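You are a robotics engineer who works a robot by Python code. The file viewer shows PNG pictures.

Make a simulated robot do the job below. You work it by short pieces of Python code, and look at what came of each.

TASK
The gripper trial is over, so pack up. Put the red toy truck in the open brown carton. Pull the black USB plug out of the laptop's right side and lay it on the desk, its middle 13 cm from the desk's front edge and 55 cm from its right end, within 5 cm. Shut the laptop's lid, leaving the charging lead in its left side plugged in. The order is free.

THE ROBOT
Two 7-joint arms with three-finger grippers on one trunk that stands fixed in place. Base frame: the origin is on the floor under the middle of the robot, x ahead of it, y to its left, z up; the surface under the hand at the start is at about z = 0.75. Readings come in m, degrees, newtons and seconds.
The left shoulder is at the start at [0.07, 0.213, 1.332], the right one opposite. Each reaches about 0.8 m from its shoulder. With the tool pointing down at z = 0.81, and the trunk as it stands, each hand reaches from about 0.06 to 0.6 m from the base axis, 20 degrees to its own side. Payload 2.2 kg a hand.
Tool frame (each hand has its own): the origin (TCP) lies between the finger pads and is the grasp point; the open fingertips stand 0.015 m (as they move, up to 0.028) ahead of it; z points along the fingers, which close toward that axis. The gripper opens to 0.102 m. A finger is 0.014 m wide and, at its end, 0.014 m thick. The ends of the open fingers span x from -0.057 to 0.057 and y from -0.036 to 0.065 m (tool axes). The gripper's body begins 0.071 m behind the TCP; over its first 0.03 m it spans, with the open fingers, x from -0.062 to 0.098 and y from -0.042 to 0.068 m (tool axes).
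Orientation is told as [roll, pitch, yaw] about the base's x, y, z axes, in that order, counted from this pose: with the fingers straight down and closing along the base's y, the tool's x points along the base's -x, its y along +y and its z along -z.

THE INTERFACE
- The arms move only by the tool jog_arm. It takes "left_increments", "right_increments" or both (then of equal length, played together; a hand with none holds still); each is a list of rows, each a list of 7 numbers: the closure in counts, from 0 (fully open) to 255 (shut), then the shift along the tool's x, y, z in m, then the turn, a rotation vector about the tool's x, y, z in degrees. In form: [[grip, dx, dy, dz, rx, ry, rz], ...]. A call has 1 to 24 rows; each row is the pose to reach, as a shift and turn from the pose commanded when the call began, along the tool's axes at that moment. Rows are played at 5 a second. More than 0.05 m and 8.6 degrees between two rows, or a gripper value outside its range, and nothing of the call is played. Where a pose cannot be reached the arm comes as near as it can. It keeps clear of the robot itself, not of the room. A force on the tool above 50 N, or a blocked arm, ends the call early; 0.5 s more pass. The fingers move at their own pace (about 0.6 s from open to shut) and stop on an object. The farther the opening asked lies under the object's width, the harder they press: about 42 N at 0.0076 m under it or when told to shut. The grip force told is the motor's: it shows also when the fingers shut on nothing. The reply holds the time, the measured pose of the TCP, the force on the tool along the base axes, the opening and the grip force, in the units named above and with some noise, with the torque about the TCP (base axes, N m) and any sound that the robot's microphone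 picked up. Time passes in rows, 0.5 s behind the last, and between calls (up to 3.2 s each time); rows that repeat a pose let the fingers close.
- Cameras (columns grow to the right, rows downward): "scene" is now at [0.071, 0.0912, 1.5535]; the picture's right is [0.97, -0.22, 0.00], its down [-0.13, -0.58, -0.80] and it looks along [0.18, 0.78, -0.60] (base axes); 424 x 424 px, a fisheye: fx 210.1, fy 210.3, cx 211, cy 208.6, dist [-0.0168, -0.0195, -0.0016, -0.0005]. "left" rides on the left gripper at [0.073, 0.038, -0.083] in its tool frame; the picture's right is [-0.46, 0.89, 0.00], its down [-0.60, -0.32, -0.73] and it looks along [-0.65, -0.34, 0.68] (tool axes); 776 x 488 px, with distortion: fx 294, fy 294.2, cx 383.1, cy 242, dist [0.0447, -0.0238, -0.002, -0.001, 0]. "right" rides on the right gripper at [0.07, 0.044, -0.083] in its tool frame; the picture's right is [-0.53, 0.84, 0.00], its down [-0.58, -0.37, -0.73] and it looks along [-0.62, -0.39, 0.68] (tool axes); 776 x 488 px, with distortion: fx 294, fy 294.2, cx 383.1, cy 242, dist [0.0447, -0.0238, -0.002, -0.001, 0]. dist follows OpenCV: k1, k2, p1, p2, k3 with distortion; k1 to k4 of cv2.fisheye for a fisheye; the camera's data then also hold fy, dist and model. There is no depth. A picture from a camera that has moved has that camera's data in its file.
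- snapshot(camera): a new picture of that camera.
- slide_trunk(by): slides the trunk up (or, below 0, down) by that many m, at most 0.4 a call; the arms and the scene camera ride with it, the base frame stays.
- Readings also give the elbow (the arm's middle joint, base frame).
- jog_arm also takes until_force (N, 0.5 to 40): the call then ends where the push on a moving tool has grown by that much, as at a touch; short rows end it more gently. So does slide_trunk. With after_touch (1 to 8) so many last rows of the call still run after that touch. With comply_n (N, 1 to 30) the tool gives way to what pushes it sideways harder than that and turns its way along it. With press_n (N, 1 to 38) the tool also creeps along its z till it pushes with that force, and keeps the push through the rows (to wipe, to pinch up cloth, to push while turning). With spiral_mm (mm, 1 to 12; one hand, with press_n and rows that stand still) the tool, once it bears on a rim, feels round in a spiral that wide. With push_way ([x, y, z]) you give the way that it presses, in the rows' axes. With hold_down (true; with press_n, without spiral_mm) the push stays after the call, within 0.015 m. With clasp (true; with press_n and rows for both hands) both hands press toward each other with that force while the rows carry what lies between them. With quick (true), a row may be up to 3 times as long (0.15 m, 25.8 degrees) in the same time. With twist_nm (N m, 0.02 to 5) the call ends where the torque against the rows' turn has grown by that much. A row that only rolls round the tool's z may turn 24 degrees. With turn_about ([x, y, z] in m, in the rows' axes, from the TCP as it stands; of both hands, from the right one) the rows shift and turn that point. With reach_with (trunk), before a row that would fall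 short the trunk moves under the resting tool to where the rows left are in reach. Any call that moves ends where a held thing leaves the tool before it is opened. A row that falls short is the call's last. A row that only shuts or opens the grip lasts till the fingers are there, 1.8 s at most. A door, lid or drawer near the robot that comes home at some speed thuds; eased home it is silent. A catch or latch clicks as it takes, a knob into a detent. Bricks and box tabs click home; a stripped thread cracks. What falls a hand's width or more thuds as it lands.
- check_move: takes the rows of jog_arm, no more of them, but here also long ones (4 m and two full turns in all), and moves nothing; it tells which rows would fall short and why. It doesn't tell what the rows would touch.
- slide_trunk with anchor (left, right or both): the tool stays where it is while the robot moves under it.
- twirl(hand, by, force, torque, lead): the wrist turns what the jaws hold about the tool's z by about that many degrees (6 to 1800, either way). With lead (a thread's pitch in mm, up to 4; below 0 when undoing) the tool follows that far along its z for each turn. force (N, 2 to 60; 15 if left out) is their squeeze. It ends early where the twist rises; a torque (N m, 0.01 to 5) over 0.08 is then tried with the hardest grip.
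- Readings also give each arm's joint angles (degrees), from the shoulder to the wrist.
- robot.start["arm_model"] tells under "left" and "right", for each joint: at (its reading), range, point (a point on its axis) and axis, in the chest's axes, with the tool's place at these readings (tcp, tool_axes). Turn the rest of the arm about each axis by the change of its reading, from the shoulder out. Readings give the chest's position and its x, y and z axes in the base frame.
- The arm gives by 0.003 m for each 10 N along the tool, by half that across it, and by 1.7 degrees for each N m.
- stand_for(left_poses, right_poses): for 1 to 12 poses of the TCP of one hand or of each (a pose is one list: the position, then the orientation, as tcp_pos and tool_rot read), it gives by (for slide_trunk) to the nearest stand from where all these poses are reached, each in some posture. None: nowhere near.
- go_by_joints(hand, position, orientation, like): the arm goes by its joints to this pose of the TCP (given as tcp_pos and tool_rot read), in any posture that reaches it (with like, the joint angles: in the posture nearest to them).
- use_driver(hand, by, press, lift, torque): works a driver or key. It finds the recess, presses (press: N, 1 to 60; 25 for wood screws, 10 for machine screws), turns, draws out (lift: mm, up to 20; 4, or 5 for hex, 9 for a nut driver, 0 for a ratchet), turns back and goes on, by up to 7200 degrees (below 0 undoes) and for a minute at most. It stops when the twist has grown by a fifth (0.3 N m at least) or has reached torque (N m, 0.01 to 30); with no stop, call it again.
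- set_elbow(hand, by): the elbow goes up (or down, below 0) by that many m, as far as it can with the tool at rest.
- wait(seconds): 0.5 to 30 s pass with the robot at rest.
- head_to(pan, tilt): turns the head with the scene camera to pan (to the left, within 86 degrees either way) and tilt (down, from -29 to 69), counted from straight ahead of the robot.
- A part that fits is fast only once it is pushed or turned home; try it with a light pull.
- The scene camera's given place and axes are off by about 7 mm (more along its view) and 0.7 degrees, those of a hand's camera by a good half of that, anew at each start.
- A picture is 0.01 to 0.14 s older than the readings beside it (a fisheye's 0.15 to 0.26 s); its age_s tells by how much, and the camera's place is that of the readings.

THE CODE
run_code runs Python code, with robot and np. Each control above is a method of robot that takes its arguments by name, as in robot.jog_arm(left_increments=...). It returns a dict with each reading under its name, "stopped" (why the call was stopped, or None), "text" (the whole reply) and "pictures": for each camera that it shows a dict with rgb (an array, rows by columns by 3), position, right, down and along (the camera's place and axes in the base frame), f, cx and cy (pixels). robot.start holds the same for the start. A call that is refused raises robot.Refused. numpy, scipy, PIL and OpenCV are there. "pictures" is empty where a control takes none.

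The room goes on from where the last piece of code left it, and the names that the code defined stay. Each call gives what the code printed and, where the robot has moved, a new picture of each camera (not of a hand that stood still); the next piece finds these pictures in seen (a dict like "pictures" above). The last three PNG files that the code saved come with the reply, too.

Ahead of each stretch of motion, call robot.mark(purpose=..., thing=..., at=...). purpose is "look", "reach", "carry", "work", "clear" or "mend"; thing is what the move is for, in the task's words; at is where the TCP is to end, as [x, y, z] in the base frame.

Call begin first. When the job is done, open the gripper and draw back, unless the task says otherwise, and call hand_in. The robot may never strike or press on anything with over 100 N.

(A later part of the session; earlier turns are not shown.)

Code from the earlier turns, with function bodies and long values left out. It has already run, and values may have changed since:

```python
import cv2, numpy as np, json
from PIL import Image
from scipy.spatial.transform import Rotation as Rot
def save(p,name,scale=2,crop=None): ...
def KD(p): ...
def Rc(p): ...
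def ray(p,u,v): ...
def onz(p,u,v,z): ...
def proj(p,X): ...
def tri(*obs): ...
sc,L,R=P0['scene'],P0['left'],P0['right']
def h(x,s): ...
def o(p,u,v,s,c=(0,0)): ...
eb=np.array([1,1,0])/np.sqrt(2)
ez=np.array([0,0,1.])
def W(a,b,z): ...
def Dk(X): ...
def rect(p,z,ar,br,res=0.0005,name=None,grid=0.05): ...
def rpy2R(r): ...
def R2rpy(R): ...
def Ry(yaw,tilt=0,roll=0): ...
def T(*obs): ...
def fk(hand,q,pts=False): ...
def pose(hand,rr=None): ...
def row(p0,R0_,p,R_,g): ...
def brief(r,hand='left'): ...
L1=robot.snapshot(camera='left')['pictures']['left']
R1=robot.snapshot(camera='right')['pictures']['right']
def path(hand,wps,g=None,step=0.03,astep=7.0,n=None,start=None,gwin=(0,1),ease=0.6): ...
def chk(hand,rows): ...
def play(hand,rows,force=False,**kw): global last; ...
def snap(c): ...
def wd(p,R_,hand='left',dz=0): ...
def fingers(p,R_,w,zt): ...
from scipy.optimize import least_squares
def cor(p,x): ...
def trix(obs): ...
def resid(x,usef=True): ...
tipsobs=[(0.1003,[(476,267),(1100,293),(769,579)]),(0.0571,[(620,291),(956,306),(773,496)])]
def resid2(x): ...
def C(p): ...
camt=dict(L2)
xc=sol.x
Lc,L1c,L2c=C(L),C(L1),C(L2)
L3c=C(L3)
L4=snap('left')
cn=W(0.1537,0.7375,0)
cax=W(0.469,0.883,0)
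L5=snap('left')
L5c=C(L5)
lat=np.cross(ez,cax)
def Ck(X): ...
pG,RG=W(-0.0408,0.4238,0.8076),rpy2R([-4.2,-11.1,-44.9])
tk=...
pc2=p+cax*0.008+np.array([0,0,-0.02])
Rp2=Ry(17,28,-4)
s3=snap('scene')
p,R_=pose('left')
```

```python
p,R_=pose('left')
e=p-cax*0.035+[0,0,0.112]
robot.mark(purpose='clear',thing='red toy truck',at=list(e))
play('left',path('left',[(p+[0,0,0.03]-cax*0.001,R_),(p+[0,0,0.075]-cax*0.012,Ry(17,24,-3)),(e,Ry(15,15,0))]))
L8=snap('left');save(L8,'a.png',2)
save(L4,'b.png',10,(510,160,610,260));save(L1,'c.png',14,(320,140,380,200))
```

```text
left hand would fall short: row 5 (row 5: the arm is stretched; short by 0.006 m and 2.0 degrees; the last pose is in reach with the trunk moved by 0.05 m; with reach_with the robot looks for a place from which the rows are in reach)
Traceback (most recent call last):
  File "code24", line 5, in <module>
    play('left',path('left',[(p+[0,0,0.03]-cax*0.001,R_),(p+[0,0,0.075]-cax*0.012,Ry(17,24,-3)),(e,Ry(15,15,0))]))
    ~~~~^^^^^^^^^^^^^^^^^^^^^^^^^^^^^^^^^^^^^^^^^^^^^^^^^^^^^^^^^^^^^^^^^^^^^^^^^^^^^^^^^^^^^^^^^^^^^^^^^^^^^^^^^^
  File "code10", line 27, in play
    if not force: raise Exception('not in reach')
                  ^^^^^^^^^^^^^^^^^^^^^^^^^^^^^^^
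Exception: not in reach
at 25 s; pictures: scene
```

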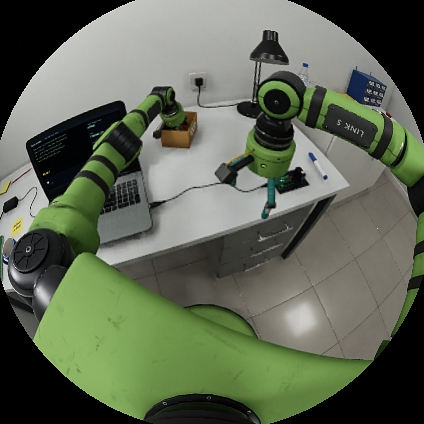

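```python
p,R_=pose('left')
e=p-cax*0.042+[0,0,0.115]
print(wd(e,Ry(15,20,0)))
robot.mark(purpose='clear',thing='red toy truck',at=list(e))
play('left',path('left',[(p+[0,0,0.03]-cax*0.001,R_),(p+[0,0,0.075]-cax*0.014,Ry(17,25.5,-3)),(e,Ry(15,20,0))]))
L8=snap('left');save(L8,'a.png',2)
save(L4,'b.png',10,(510,160,610,260));save(L1,'c.png',14,(320,140,380,200))
```

```text
0.5631
6 rows t 26.8 stopped None | desk [0.1777 0.7684 0.9106] rot [-0.1, -20.1, 15.1] F(desk) [-0.1 -0.8  0. ] T [0.03, 0.0, 0.0] w 0.0484 gf 0.1 q [82.3, 35.2, -49.1, 41.7, 52.6, -88.7, 13.2] elbow [-0.0283  0.4953  1.0415] chest [-0.0011, 0.0, 1.0536]
   >> left joints allow a turn about the tool's z of: [190.0, -170.0]
at 27 s; pictures: scene, left, a.png, b.png, c.png
```

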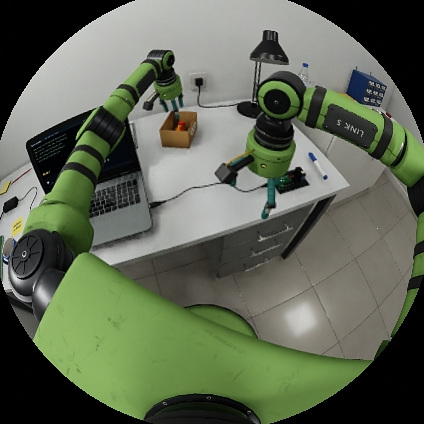

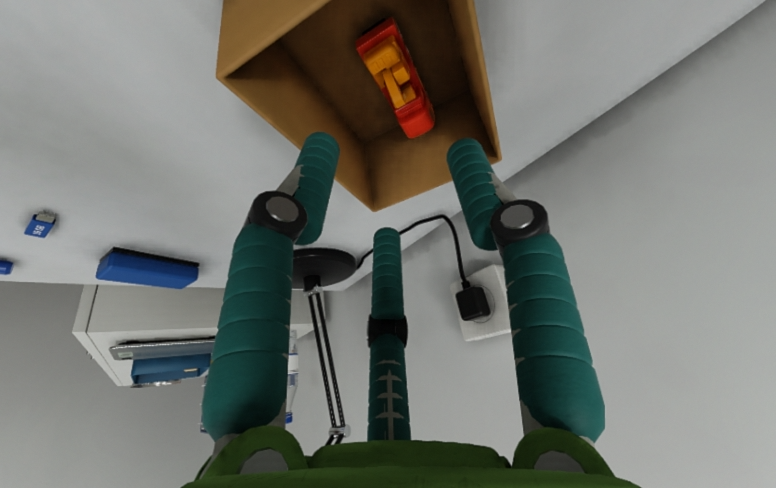

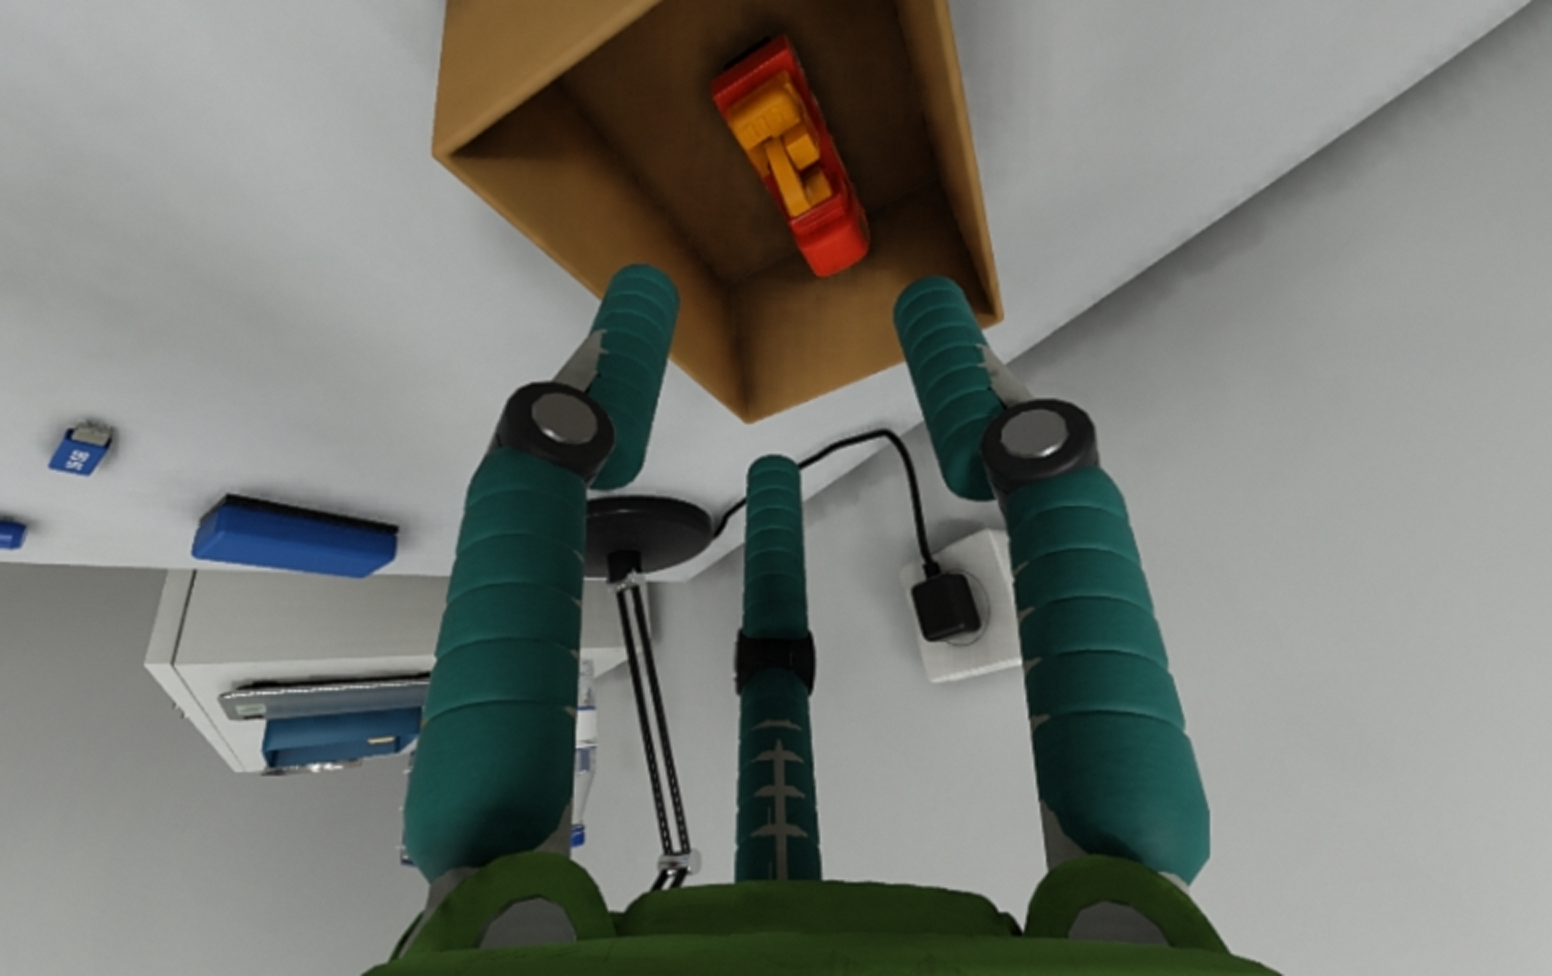

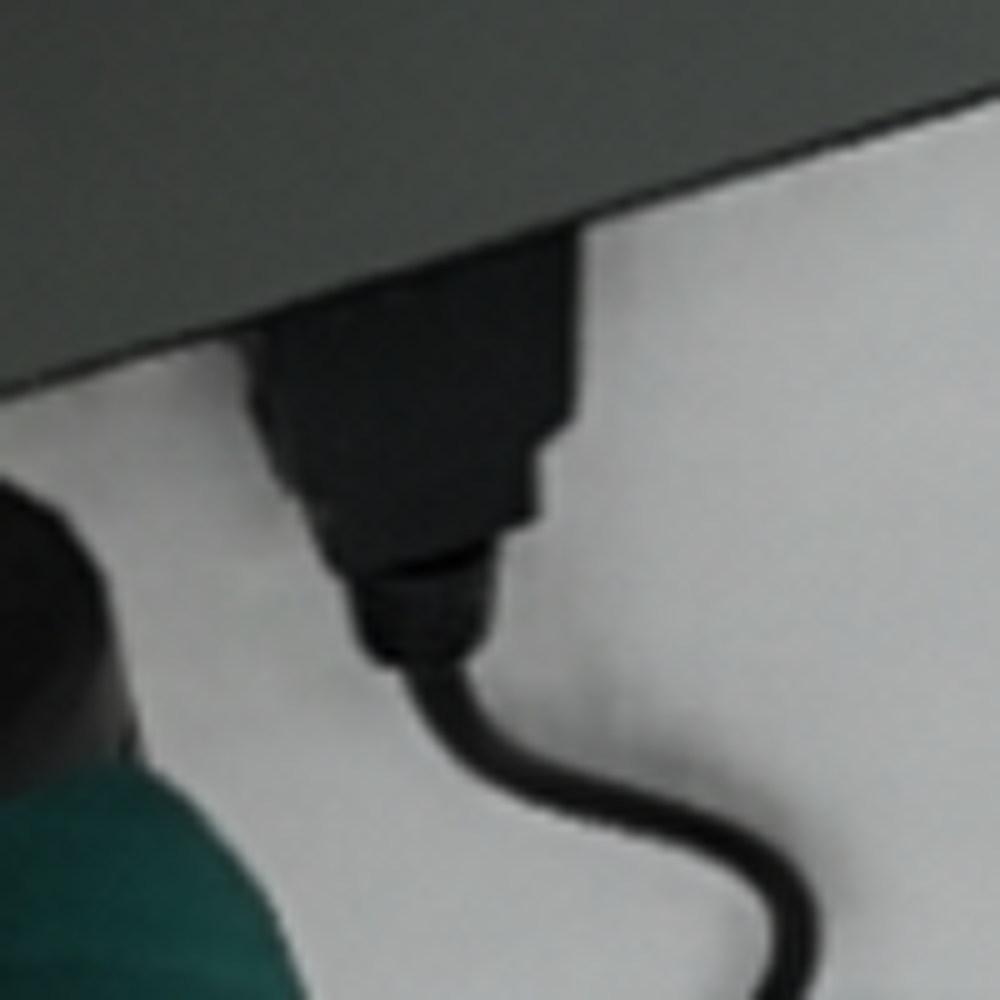

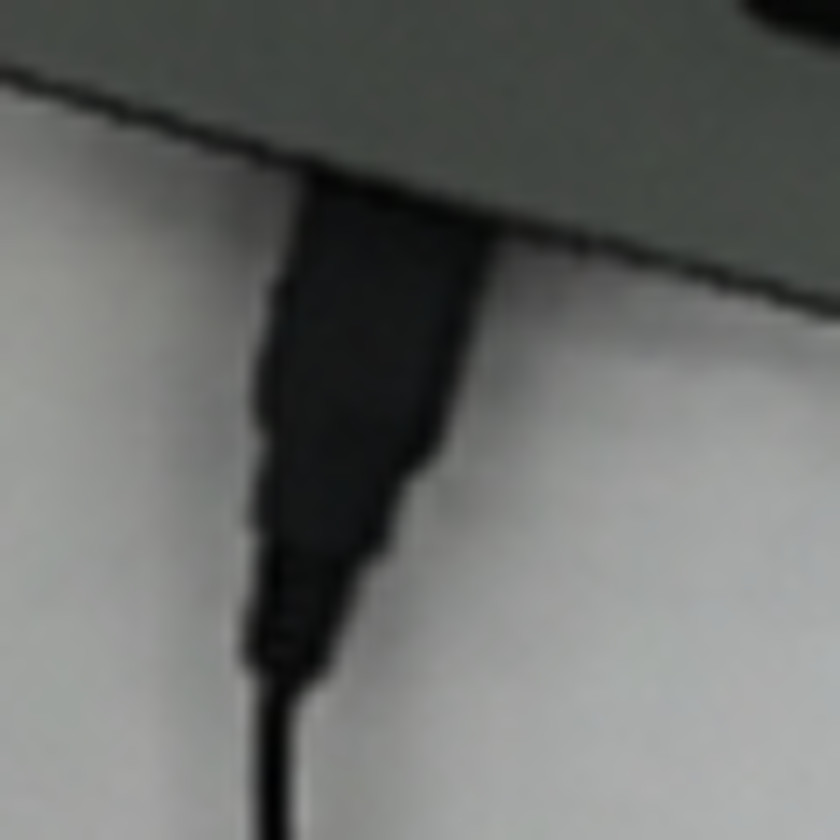

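```python
L4c=C(L4)
c4=(510,160);c1=(320,140);c2=(280,40)
print('body end',T(o(L4c,575,418,10,c4),o(L1c,438,455,14,c1),o(L2c,1276,600,5,c2)))
print('step end',T(o(L4c,537,520,10,c4),o(L1c,386,553,14,c1),o(L2c,1267,658,5,c2)))
print('step end L',T(o(L4c,333,578,10,c4),o(L1c,254,522,14,c1)))
print('relief end',T(o(L4c,430,655,10,c4),o(L1c,280,685,14,c1)))
print('edge', [Dk(onz(*o(L4c,u,v,10,c4),0.773)) for u,v in ((0,402),(1000,95))],[Dk(onz(*o(L1c,u,v,14,c1),0.773)) for u,v in ((0,85),(840,320))])
def Rthird(phi,tilt):
    # third finger (tool angle phi) toward +a, fingers leaning toward +a
    psi=-45-180+phi
    return Rot.from_rotvec(-eb*np.radians(tilt)).as_matrix()@Ry(psi)
p0,Rr0=pose('left')
for phi in (90,210,330):
    Rq=Rthird(phi,32)
    rows=[row(p0,Rr0,W(a,0.488,z),Rq,0) for a,z in ((0.03,0.83),(0.03,0.785),(0.06,0.785),(0.17,0.785))]
    print(phi,Dk(Rq[:,2]),Dk(Rq@[np.cos(np.radians(phi)),np.sin(np.radians(phi)),0]),chk('left',rows))
```

```text
body end (array([0.0357, 0.4956, 0.7702]), [0.0003, 0.0002, 0.0002])
step end (array([0.0461, 0.4938, 0.7703]), [0.0004, 0.0002, 0.0006])
step end L (array([0.0465, 0.4831, 0.7698]), [0.0002, 0.0002])
relief end (array([0.0633, 0.4887, 0.7674]), [0.0, 0.0])
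edge [array([0.014 , 0.4669, 0.773 ]), array([0.0135, 0.5115, 0.773 ])] [array([0.0133, 0.4583, 0.773 ]), array([0.0128, 0.5217, 0.773 ])]
90 [ 0.5299 -0.     -0.848 ] [0.848  0.     0.5299] every row is in reach
210 [ 0.5299 -0.     -0.848 ] [ 0.848  -0.      0.5299] every row is in reach
330 [ 0.5299 -0.     -0.848 ] [0.848  0.     0.5299] every row is in reach
at 27 s; pictures: scene
```

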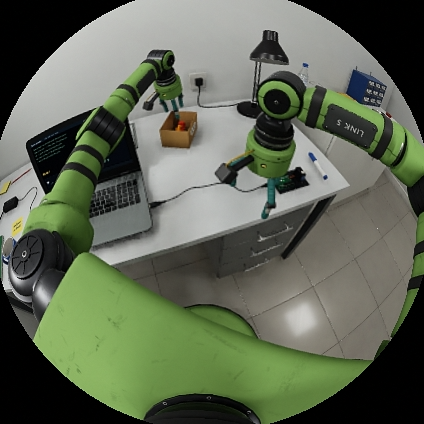

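```python
ct=cor(camt,xc)
def tipfit(uv,s=2):
    f=lambda x:(proj(ct,np.array([[x[0]*np.cos(t),x[0]*np.sin(t),x[1]] for t in np.radians([-30,90,210])]))-h(np.array(uv,float),s)).ravel()
    r_=least_squares(f,[0.03,0.02],x_scale=0.01);return r_.x,r_.fun.round(1)
print(0.1003,tipfit(tipsobs[0][1]));print(0.0571,tipfit(tipsobs[1][1]));print(0.0484,tipfit([(642,300),(930,312),(774,481)]))
Rq=Rthird(210,32)
u3=np.array([np.cos(np.radians(210)),np.sin(np.radians(210)),0])
off=-u3*0.0085+np.array([0,0,0.021])   # pinch point in the tool frame
pin=W(0.0325,0.4882,0.7665)
pq=pin-Rq@off
ph=pq+W(0.003,0,0.03)
print(Dk(pq),wd(ph,Rq))
robot.mark(purpose='reach',thing='black USB plug',at=list(pq))
rows=path('left',[(W(0.15,0.68,0.905),Ry(8,21,-3)),(W(0.075,0.54,0.868),Rot.from_rotvec(-eb*np.radians(26)).as_matrix()@Ry(-9,4)),(ph,Rq)],g=182,gwin=(0.2,0.7))
play('left',rows)
L9=snap('left');save(L9,'a.png',4,(240,20,540,280))
```

```text
0.1003 (array([0.0595, 0.0081]), array([ 3. , -1.1,  2.1,  0. ,  0.4,  1.3]))
0.0571 (array([0.038 , 0.0212]), array([ 0.7,  0.2,  1.1,  0.1,  0.3, -0.6]))
0.0484 (array([0.0333, 0.0224]), array([ 1.3,  0.1,  1.9,  0.3,  0.3, -0.8]))
[0.0286 0.4882 0.7888] 0.2943
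14 rows t 30.2 stopped None | desk [0.031  0.4889 0.8171] rot [-17.3, -27.2, -10.8] F(desk) [-0.2  0.9  1.1] T [-0.05, 0.01, -0.04] w 0.0261 gf 0.0 q [29.4, 105.4, -50.8, 130.9, 99.8, -35.4, 7.9] elbow [-0.3216  0.4005  1.1141] chest [-0.0012, 0.0001, 1.0535]
   >> left joints allow a turn about the tool's z of: [180.0, -220.0]
at 30 s; pictures: scene, left, a.png
```

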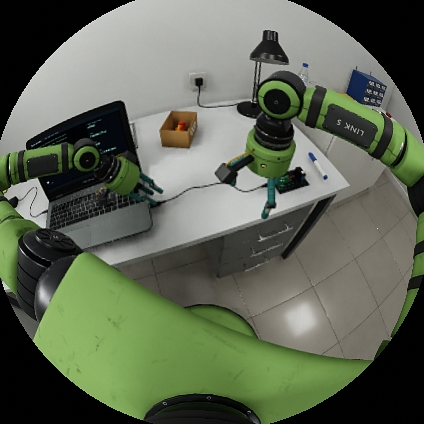

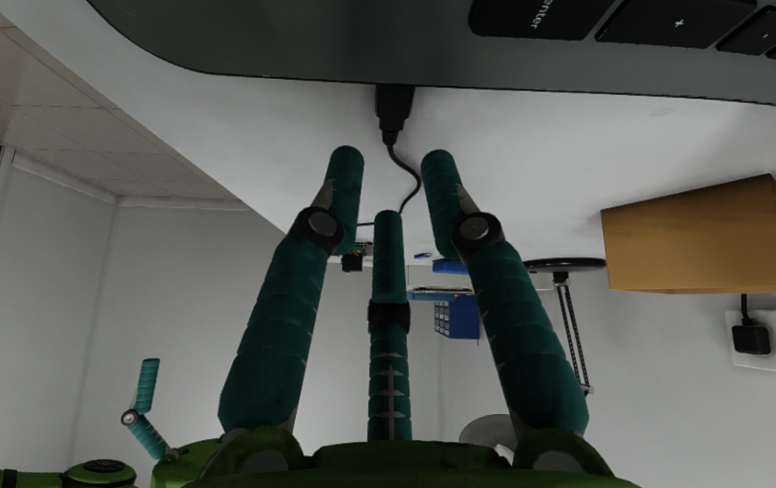

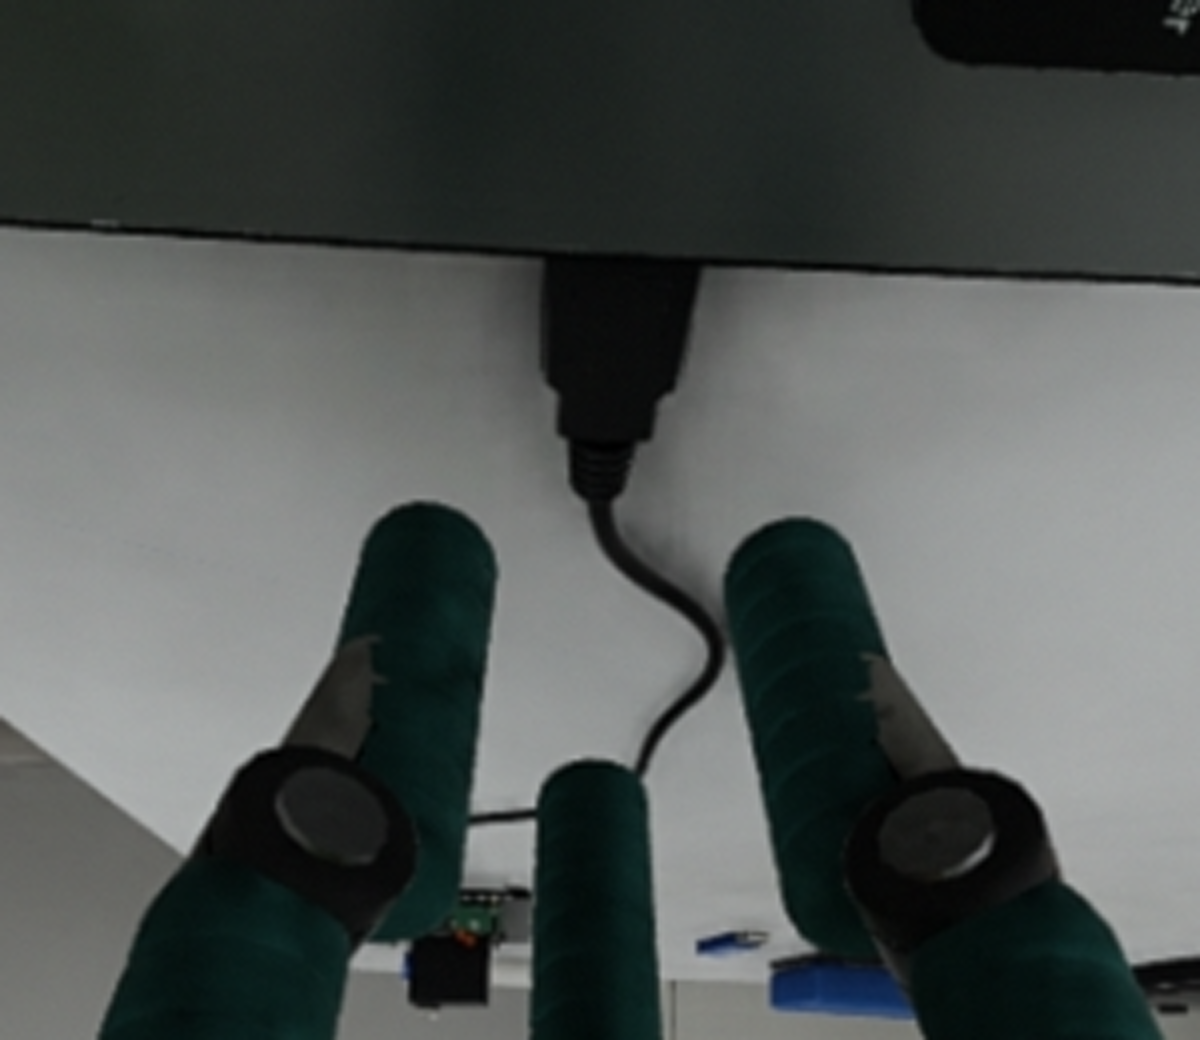

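```python
L9c=C(L9);c9=(240,20)
print('body end',T(o(L4c,575,418,10,c4),o(L1c,438,455,14,c1),o(L9c,678,388,4,c9)),Dk(onz(*o(L9c,678,388,4,c9),0.770)),Dk(onz(*o(L9c,543,380,4,c9),0.770)))
print('step end',T(o(L4c,537,520,10,c4),o(L1c,386,553,14,c1),o(L9c,652,440,4,c9)),Dk(onz(*o(L9c,652,440,4,c9),0.770)),Dk(onz(*o(L9c,557,435,4,c9),0.770)))
print('edge',[Dk(onz(*o(L9c,u,v,4,c9),0.773)) for u,v in ((0,226),(620,262),(1199,286))])
print('key enter',T(o(L2c,1185,149,2),o(L3c,1305,216,2),(L9c,542,11)))
x,_=tipfit((np.array([(428,568),(791,583),(593,808)])+np.array(c9)*4),4);print(x,_)
p,R_=pose('left');print(R_.T@(L9['position']-p))
# fingertips in the picture's own frame
Rt=Rc(L9c)@Rc(ct).T;pt=L9c['position']-Rt@ct['position']
F=np.array([pt+Rt@[x[0]*np.cos(t),x[0]*np.sin(t),x[1]] for t in np.radians([-30,90,210])]);print(Dk(F),Dk(pt-p))
```

```text
body end (array([0.0372, 0.4953, 0.7674]), [0.0016, 0.0008, 0.0022]) [0.0303 0.4932 0.77  ] [0.0302 0.4791 0.77  ]
step end (array([0.0478, 0.4936, 0.7671]), [0.0016, 0.0006, 0.0021]) [0.04   0.4916 0.77  ] [0.0399 0.4809 0.77  ]
edge [array([0.0095, 0.4336, 0.773 ]), array([0.009 , 0.4853, 0.773 ]), array([0.0085, 0.5354, 0.773 ])]
key enter (array([-0.0166,  0.5226,  0.7732]), [0.0016, 0.0013, 0.0029])
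[0.0219 0.024 ] [ 1.5 -0.   1.6 -0.   0.6 -0.2]
[ 0.0746  0.0376 -0.0816]
[[0.0339 0.4685 0.7894]
 [0.034  0.5065 0.7892]
 [0.0619 0.4875 0.8067]] [-0.0004 -0.0013 -0.0016]
at 30 s; pictures: none, as the robot has not moved
```

```python
ims=[rect(q,0.773,(-0.05,0.07),(0.39,0.62),0.0002,None,0.01) for q in (L1c,L2c,L9c)]
Image.fromarray(np.hstack([np.clip(255*(i/255.)**0.7,0,255).astype(np.uint8) for i in ims])).save('a.png')
print(Dk(L9c['position']))
```

```text
[-0.0803  0.4785  0.8451]
at 30 s; pictures: a.png
```

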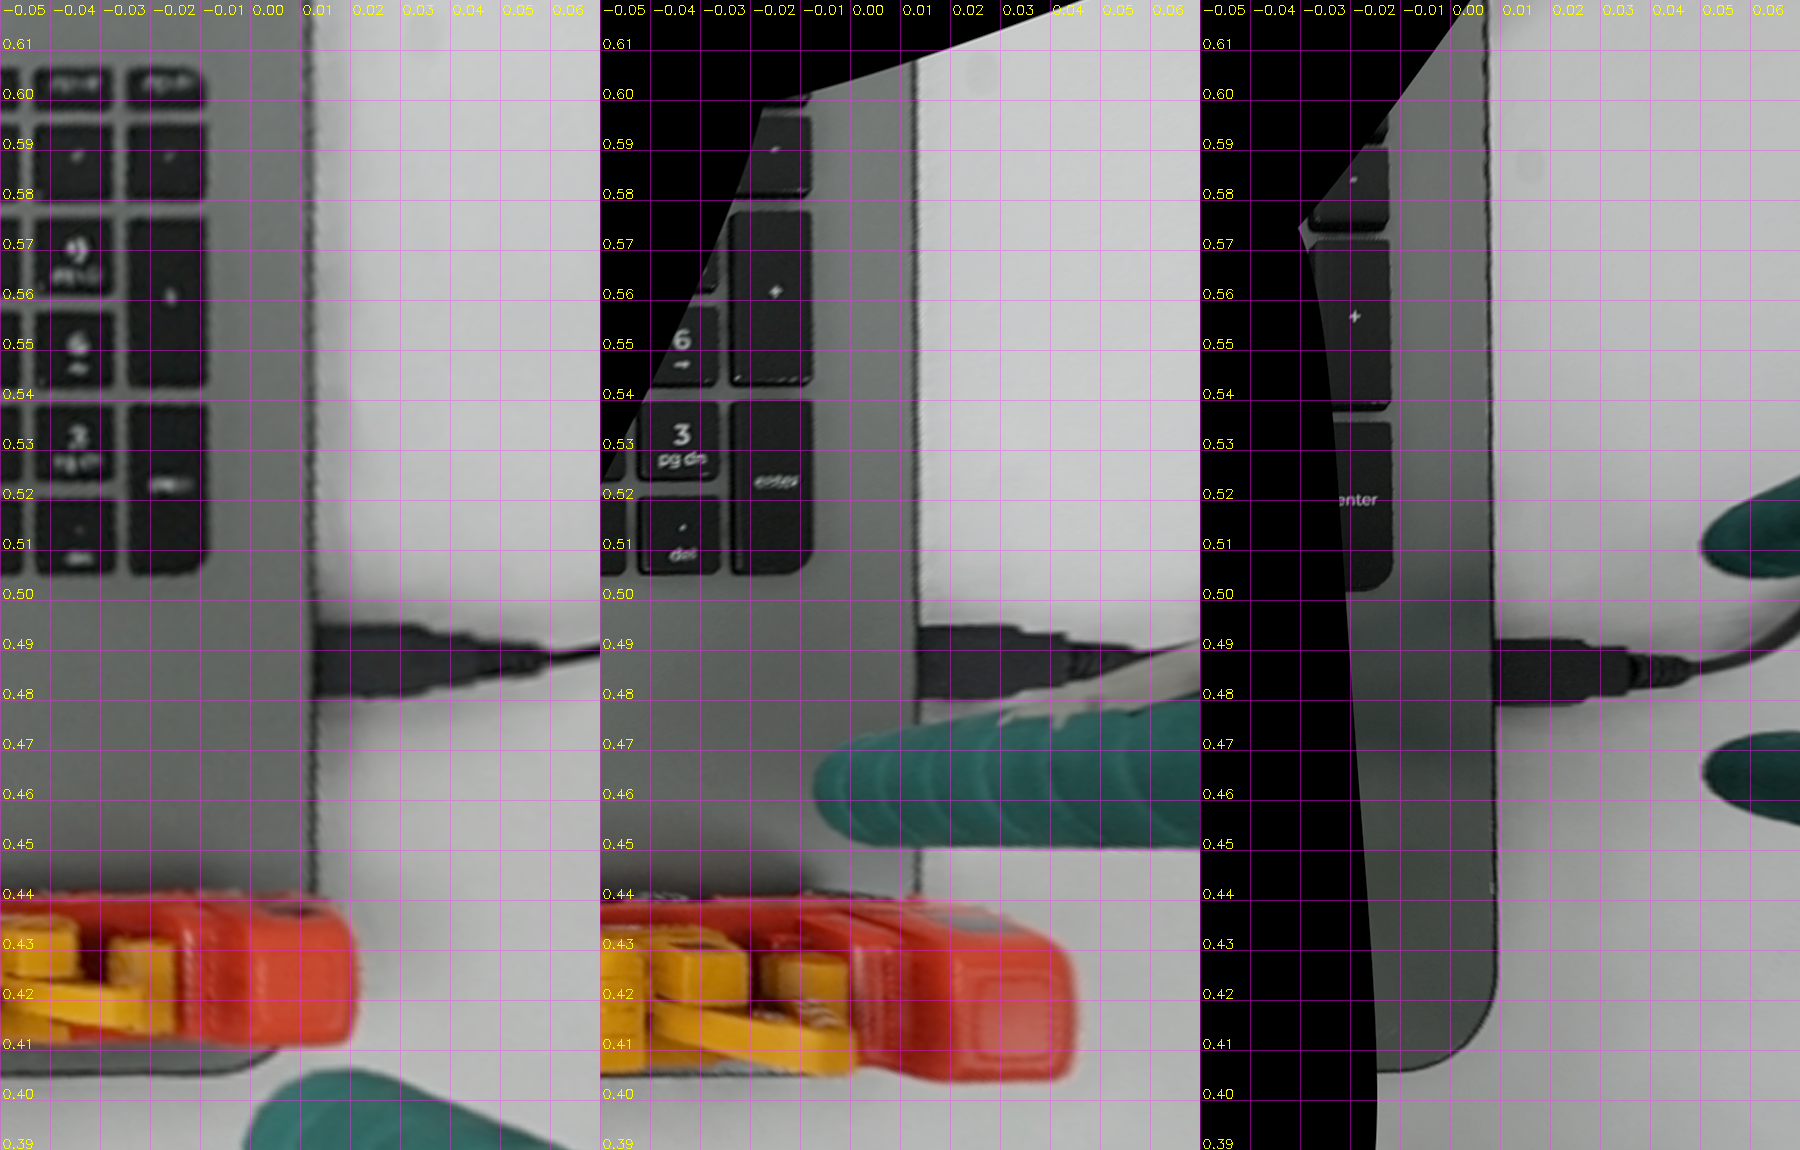

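```python
p,R_=pose('left');e=p+W(-0.0042,-0.0009,-0.0278)
robot.mark(purpose='reach',thing='black USB plug',at=list(e))
play('left',path('left',[(e,R_)],n=5),until_force=3)
L10=snap('left');L10c=C(L10)
def gam(p,g=0.6): return np.clip(255*(p['rgb']/255.)**g,0,255).astype(np.uint8)
save(gam(L10),'a.png',6,(300,90,480,250))
def fing(Lx,r_,z_=0.024):
    Rt=Rc(Lx)@Rc(ct).T;pt=Lx['position']-Rt@ct['position']
    return Dk(np.array([pt+Rt@[r_*np.cos(t),r_*np.sin(t),z_] for t in np.radians([-30,90,210])]))
print(fing(L10c,0.0219),Dk(L10c['position']))
rect(L10c,0.770,(-0.05,0.07),(0.39,0.62),0.0002,'b.png',0.01);
```

```text
5 rows t 31.8 stopped None | desk [0.0276 0.488  0.7898] rot [-17.3, -27.1, -10.9] F(desk) [-0.1 -0.1  0.5] T [0.02, 0.0, -0.02] w 0.0261 gf 0.0 q [27.0, 103.7, -54.0, 129.5, 95.9, -31.5, 7.6] elbow [-0.317   0.4086  1.1057] chest [-0.0012, 0.0001, 1.0535]
   >> left joints allow a turn about the tool's z of: [180.0, -220.0]
[[0.0303 0.4692 0.763 ]
 [0.0304 0.5071 0.7628]
 [0.0583 0.4882 0.7802]] [-0.0838  0.4794  0.8188]
at 32 s; pictures: scene, left, a.png, b.png
```

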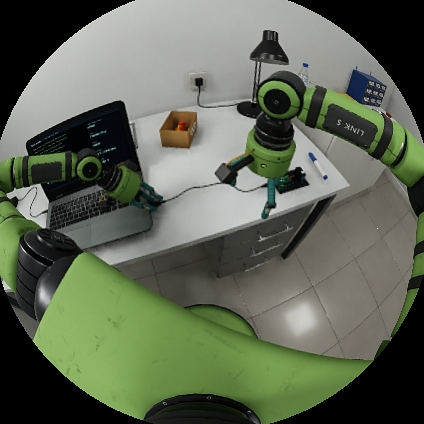

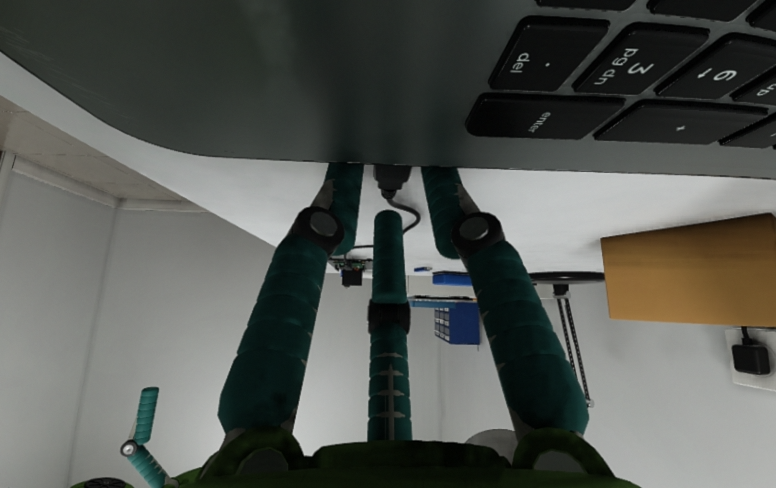

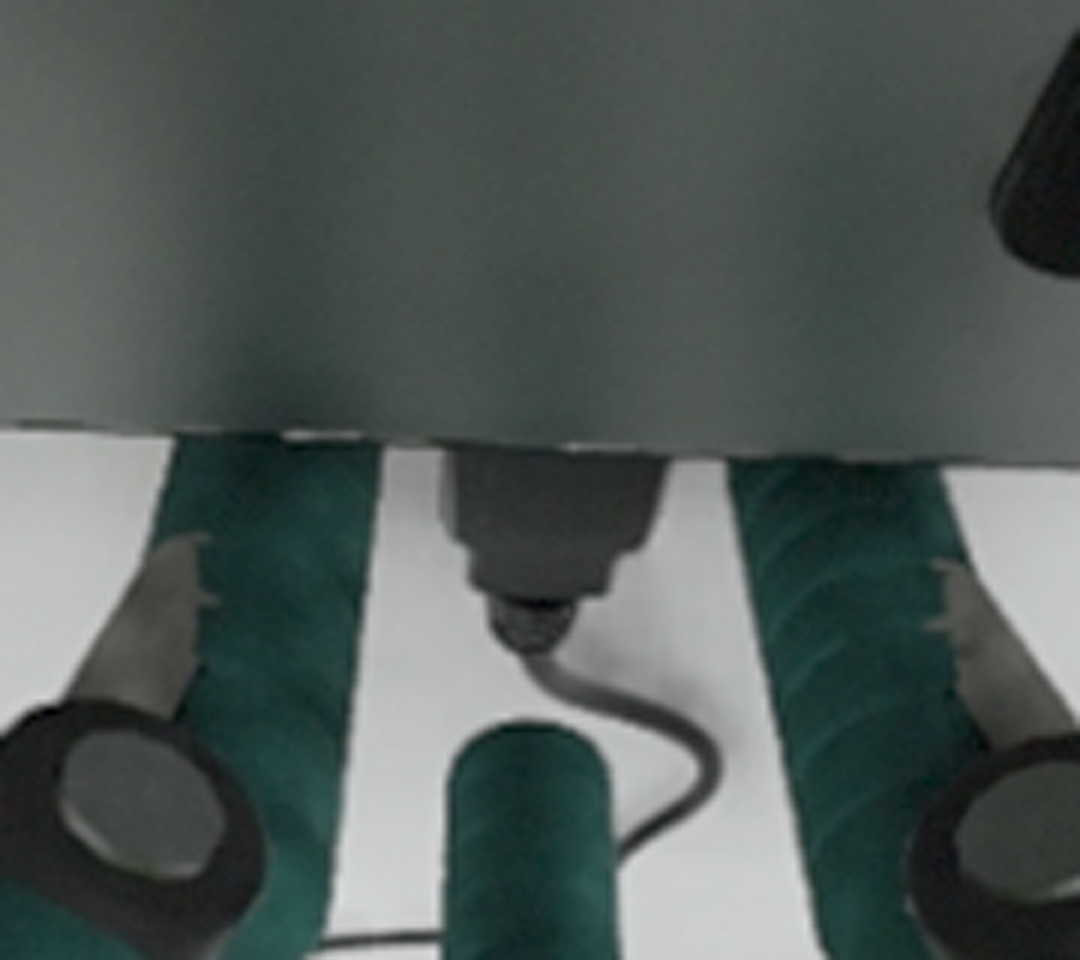

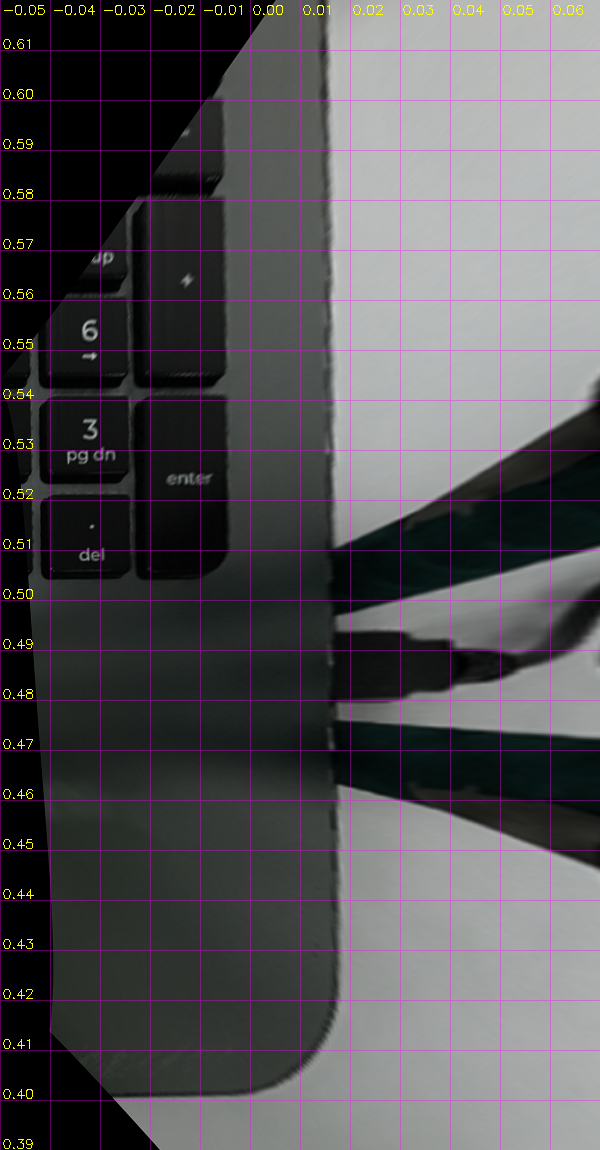

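```python
p,R_=pose('left')
robot.mark(purpose='reach',thing='black USB plug',at=list(p))
play('left',[row(p,R_,p,R_,g) for g in (200,214,230)])
L11=snap('left');save(gam(L11),'a.png',6,(300,90,480,250))
```

```text
3 rows t 33.2 stopped None | desk [0.0268 0.4884 0.7885] rot [-17.2, -27.1, -10.9] F(desk) [-1.5  0.1 -0.1] T [0.04, -0.02, -0.04] w 0.0157 gf 35.2 q [26.9, 103.7, -54.1, 129.5, 95.7, -31.5, 7.7] elbow [-0.317   0.4086  1.1057] chest [-0.0012, 0.0002, 1.0535]
   >> left joints allow a turn about the tool's z of: [180.0, -220.0]
at 33 s; pictures: scene, left, a.png
```

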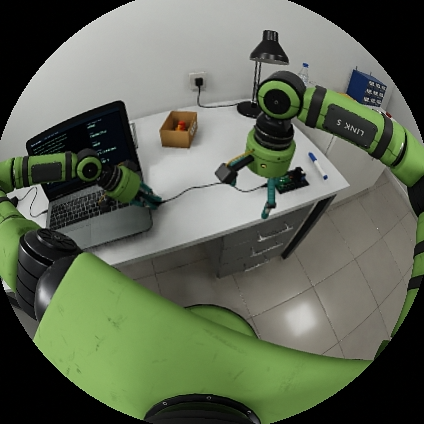

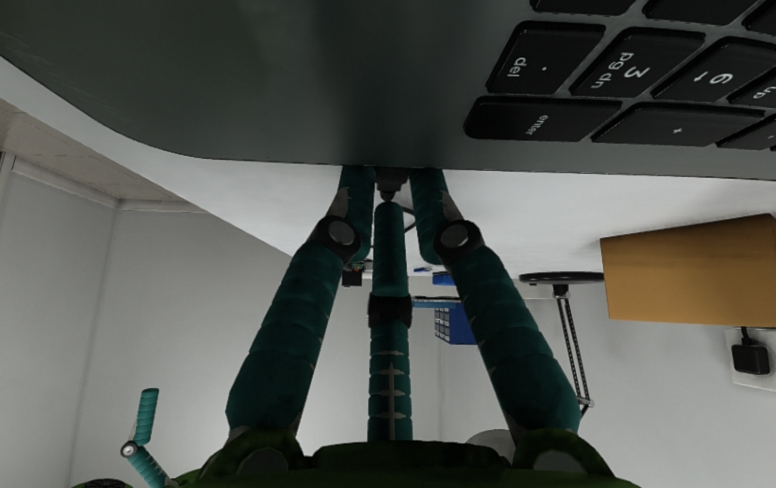

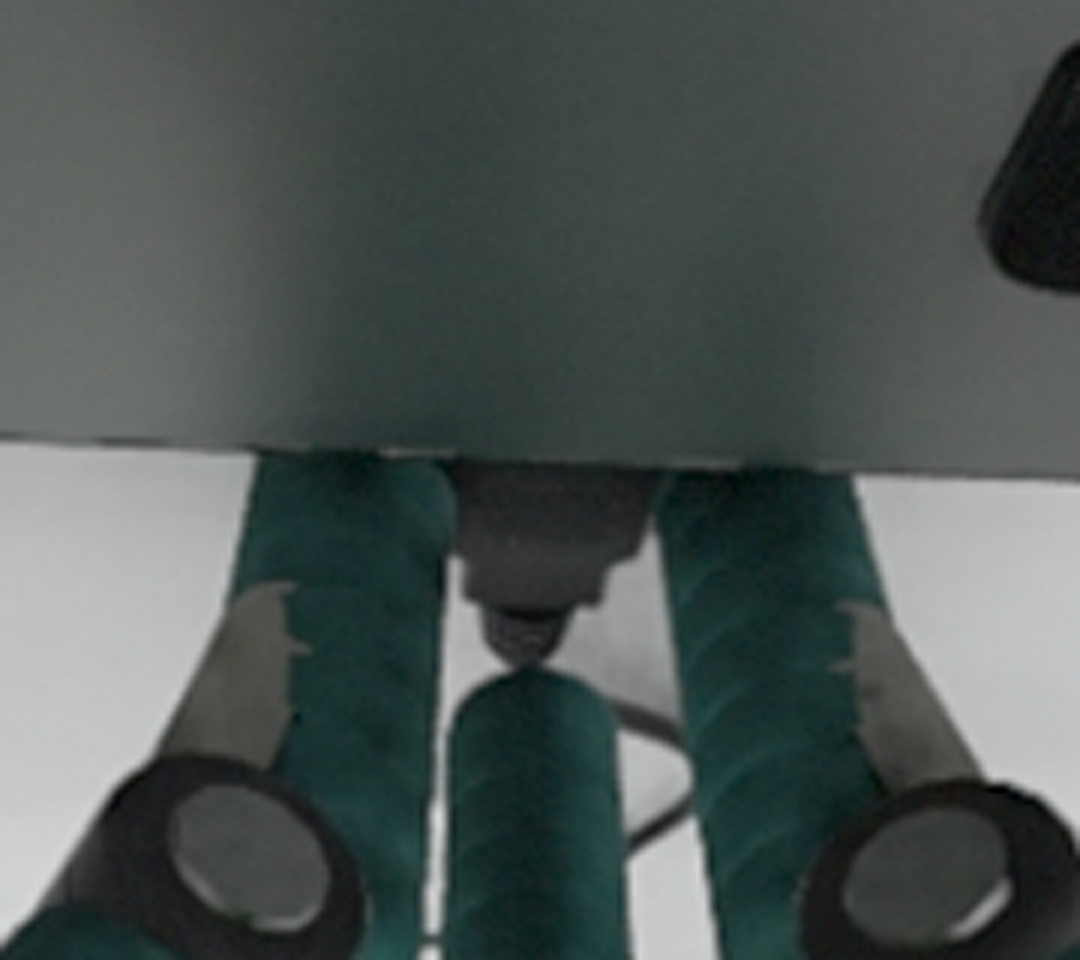

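```python
p,R_=pose('left');e=p+W(0.026,0,0)
robot.mark(purpose='work',thing='black USB plug',at=list(e))
play('left',path('left',[(e,R_)],n=8,g=235,gwin=(0,0.1)),until_force=25)
L12=snap('left');save(gam(L12),'a.png',6,(300,70,480,230))
rect(C(L12),0.7715,(-0.05,0.1),(0.39,0.62),0.0002,'b.png',0.01);
```

```text
8 rows t 35.4 stopped None | desk [0.0518 0.487  0.7891] rot [-17.3, -27.1, -10.9] F(desk) [-0.4 -0.3 -1. ] T [-0.02, 0.0, -0.02] w 0.0157 gf 34.8 q [27.0, 97.7, -49.9, 129.2, 88.8, -36.8, 15.9] elbow [-0.3113  0.4185  1.0773] chest [-0.0011, 0.0, 1.0535]
   >> left joints allow a turn about the tool's z of: [180.0, -150.0]
   >> heard: pop
at 35 s; pictures: scene, left, a.png, b.png
```

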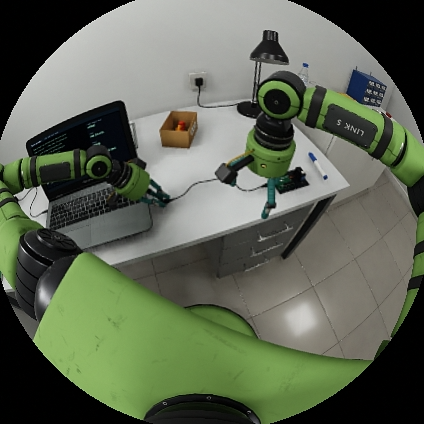

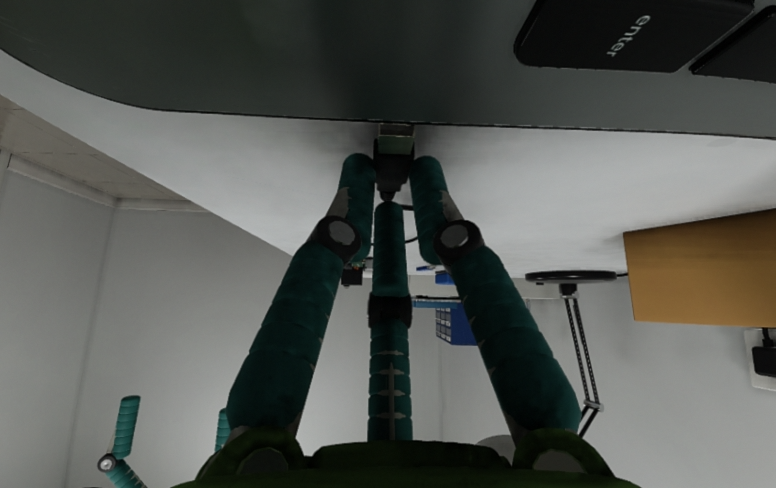

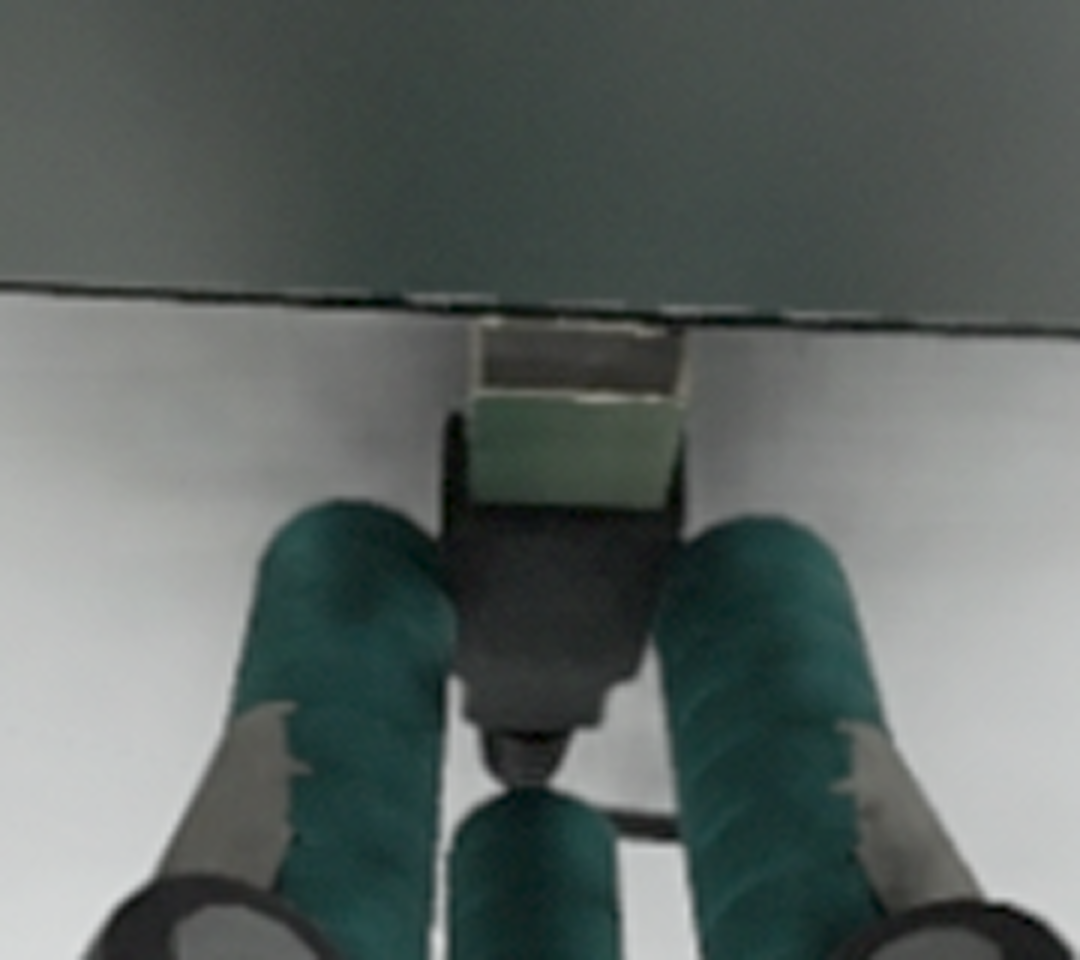

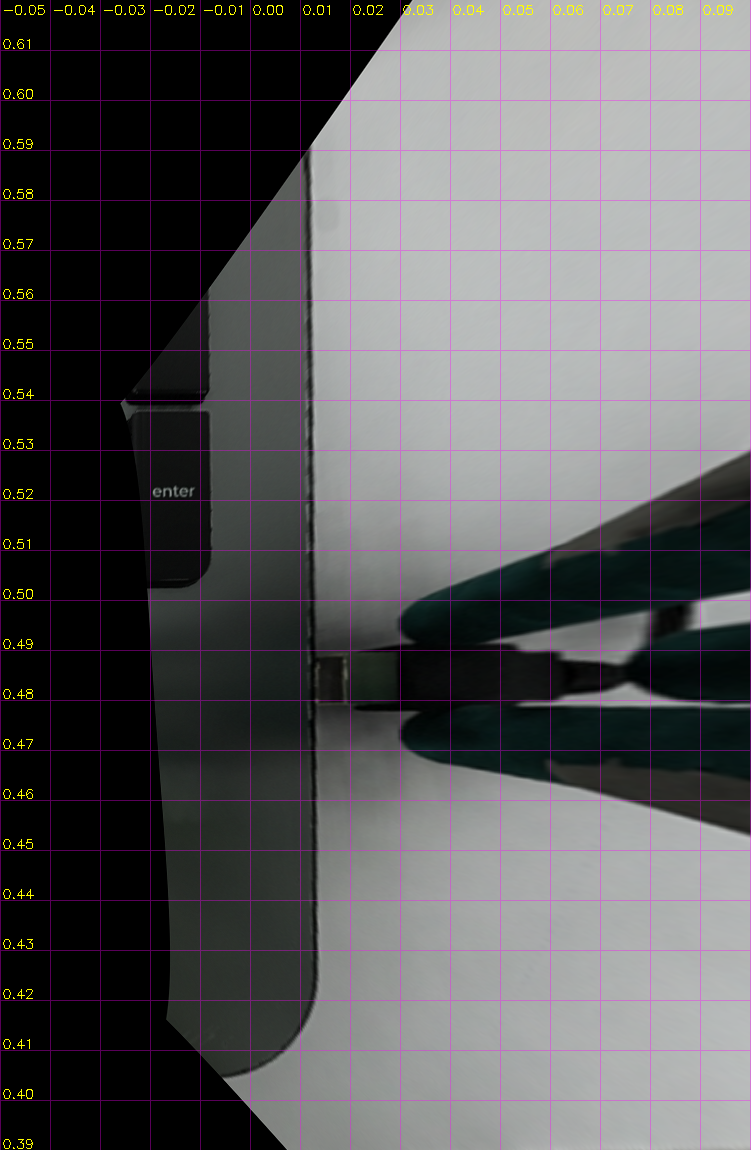

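```python
print('front edge',[Dk(onz(*o(q,u,v,2),0.752)) for q,u,v in ((Lc,522,200),(L1c,410,200),(L1c,455,560),(R,791,0),(R1,826,0))])
print('right end',[Dk(onz(*o(q,u,v,2),0.752)) for q,u,v in ((Lc,518,599),(L1c,473,731),(R,701,471),(R1,688,604),(R,900,501))])
p,R_=pose('left');e=p+W(0.110,-0.010,0.003)
robot.mark(purpose='carry',thing='black USB plug',at=list(e-[0,0,0.008]))
play('left',path('left',[(p+W(0.05,-0.004,0.014),R_),(e,R_)],n=8))
p,R_=pose('left')
play('left',path('left',[(p-[0,0,0.011],R_)],n=5,ease=0),until_force=2.5)
L13=snap('left');save(gam(L13),'a.png',6,(300,70,480,230));s4=snap('scene');save(s4,'b.png',6,(130,130,320,260))
```

```text
front edge [array([0.0957, 0.3472, 0.752 ]), array([0.0129, 0.3466, 0.752 ]), array([0.3185, 0.3506, 0.752 ]), array([0.2434, 0.3412, 0.752 ]), array([0.2162, 0.3425, 0.752 ])]
right end [array([0.7147, 0.3556, 0.752 ]), array([0.7126, 0.3543, 0.752 ]), array([0.7187, 0.3444, 0.752 ]), array([0.7187, 0.3441, 0.752 ]), array([0.7178, 0.6159, 0.752 ])]
8 rows t 37.4 stopped None | desk [0.1621 0.4784 0.7934] rot [-17.2, -27.1, -10.9] F(desk) [-0.1  0.6 -0.7] T [0.01, 0.05, 0.0] w 0.0157 gf 34.4 q [36.5, 68.6, -44.7, 123.3, 71.6, -62.4, 31.8] elbow [-0.2261  0.4598  0.9632] chest [-0.001, 0.0001, 1.0535]
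   >> left joints allow a turn about the tool's z of: [200.0, -170.0]
5 rows t 38.9 stopped None | desk [0.1626 0.4785 0.782 ] rot [-17.3, -27.1, -10.9] F(desk) [ 0.1 -0.1 -0.3] T [0.0, 0.02, -0.02] w 0.0157 gf 34.2 q [35.2, 68.3, -45.3, 122.6, 70.3, -60.9, 31.3] elbow [-0.2308  0.4554  0.9588] chest [-0.0012, 0.0001, 1.0535]
   >> left joints allow a turn about the tool's z of: [200.0, -170.0]
at 39 s; pictures: scene, left, a.png, b.png
```

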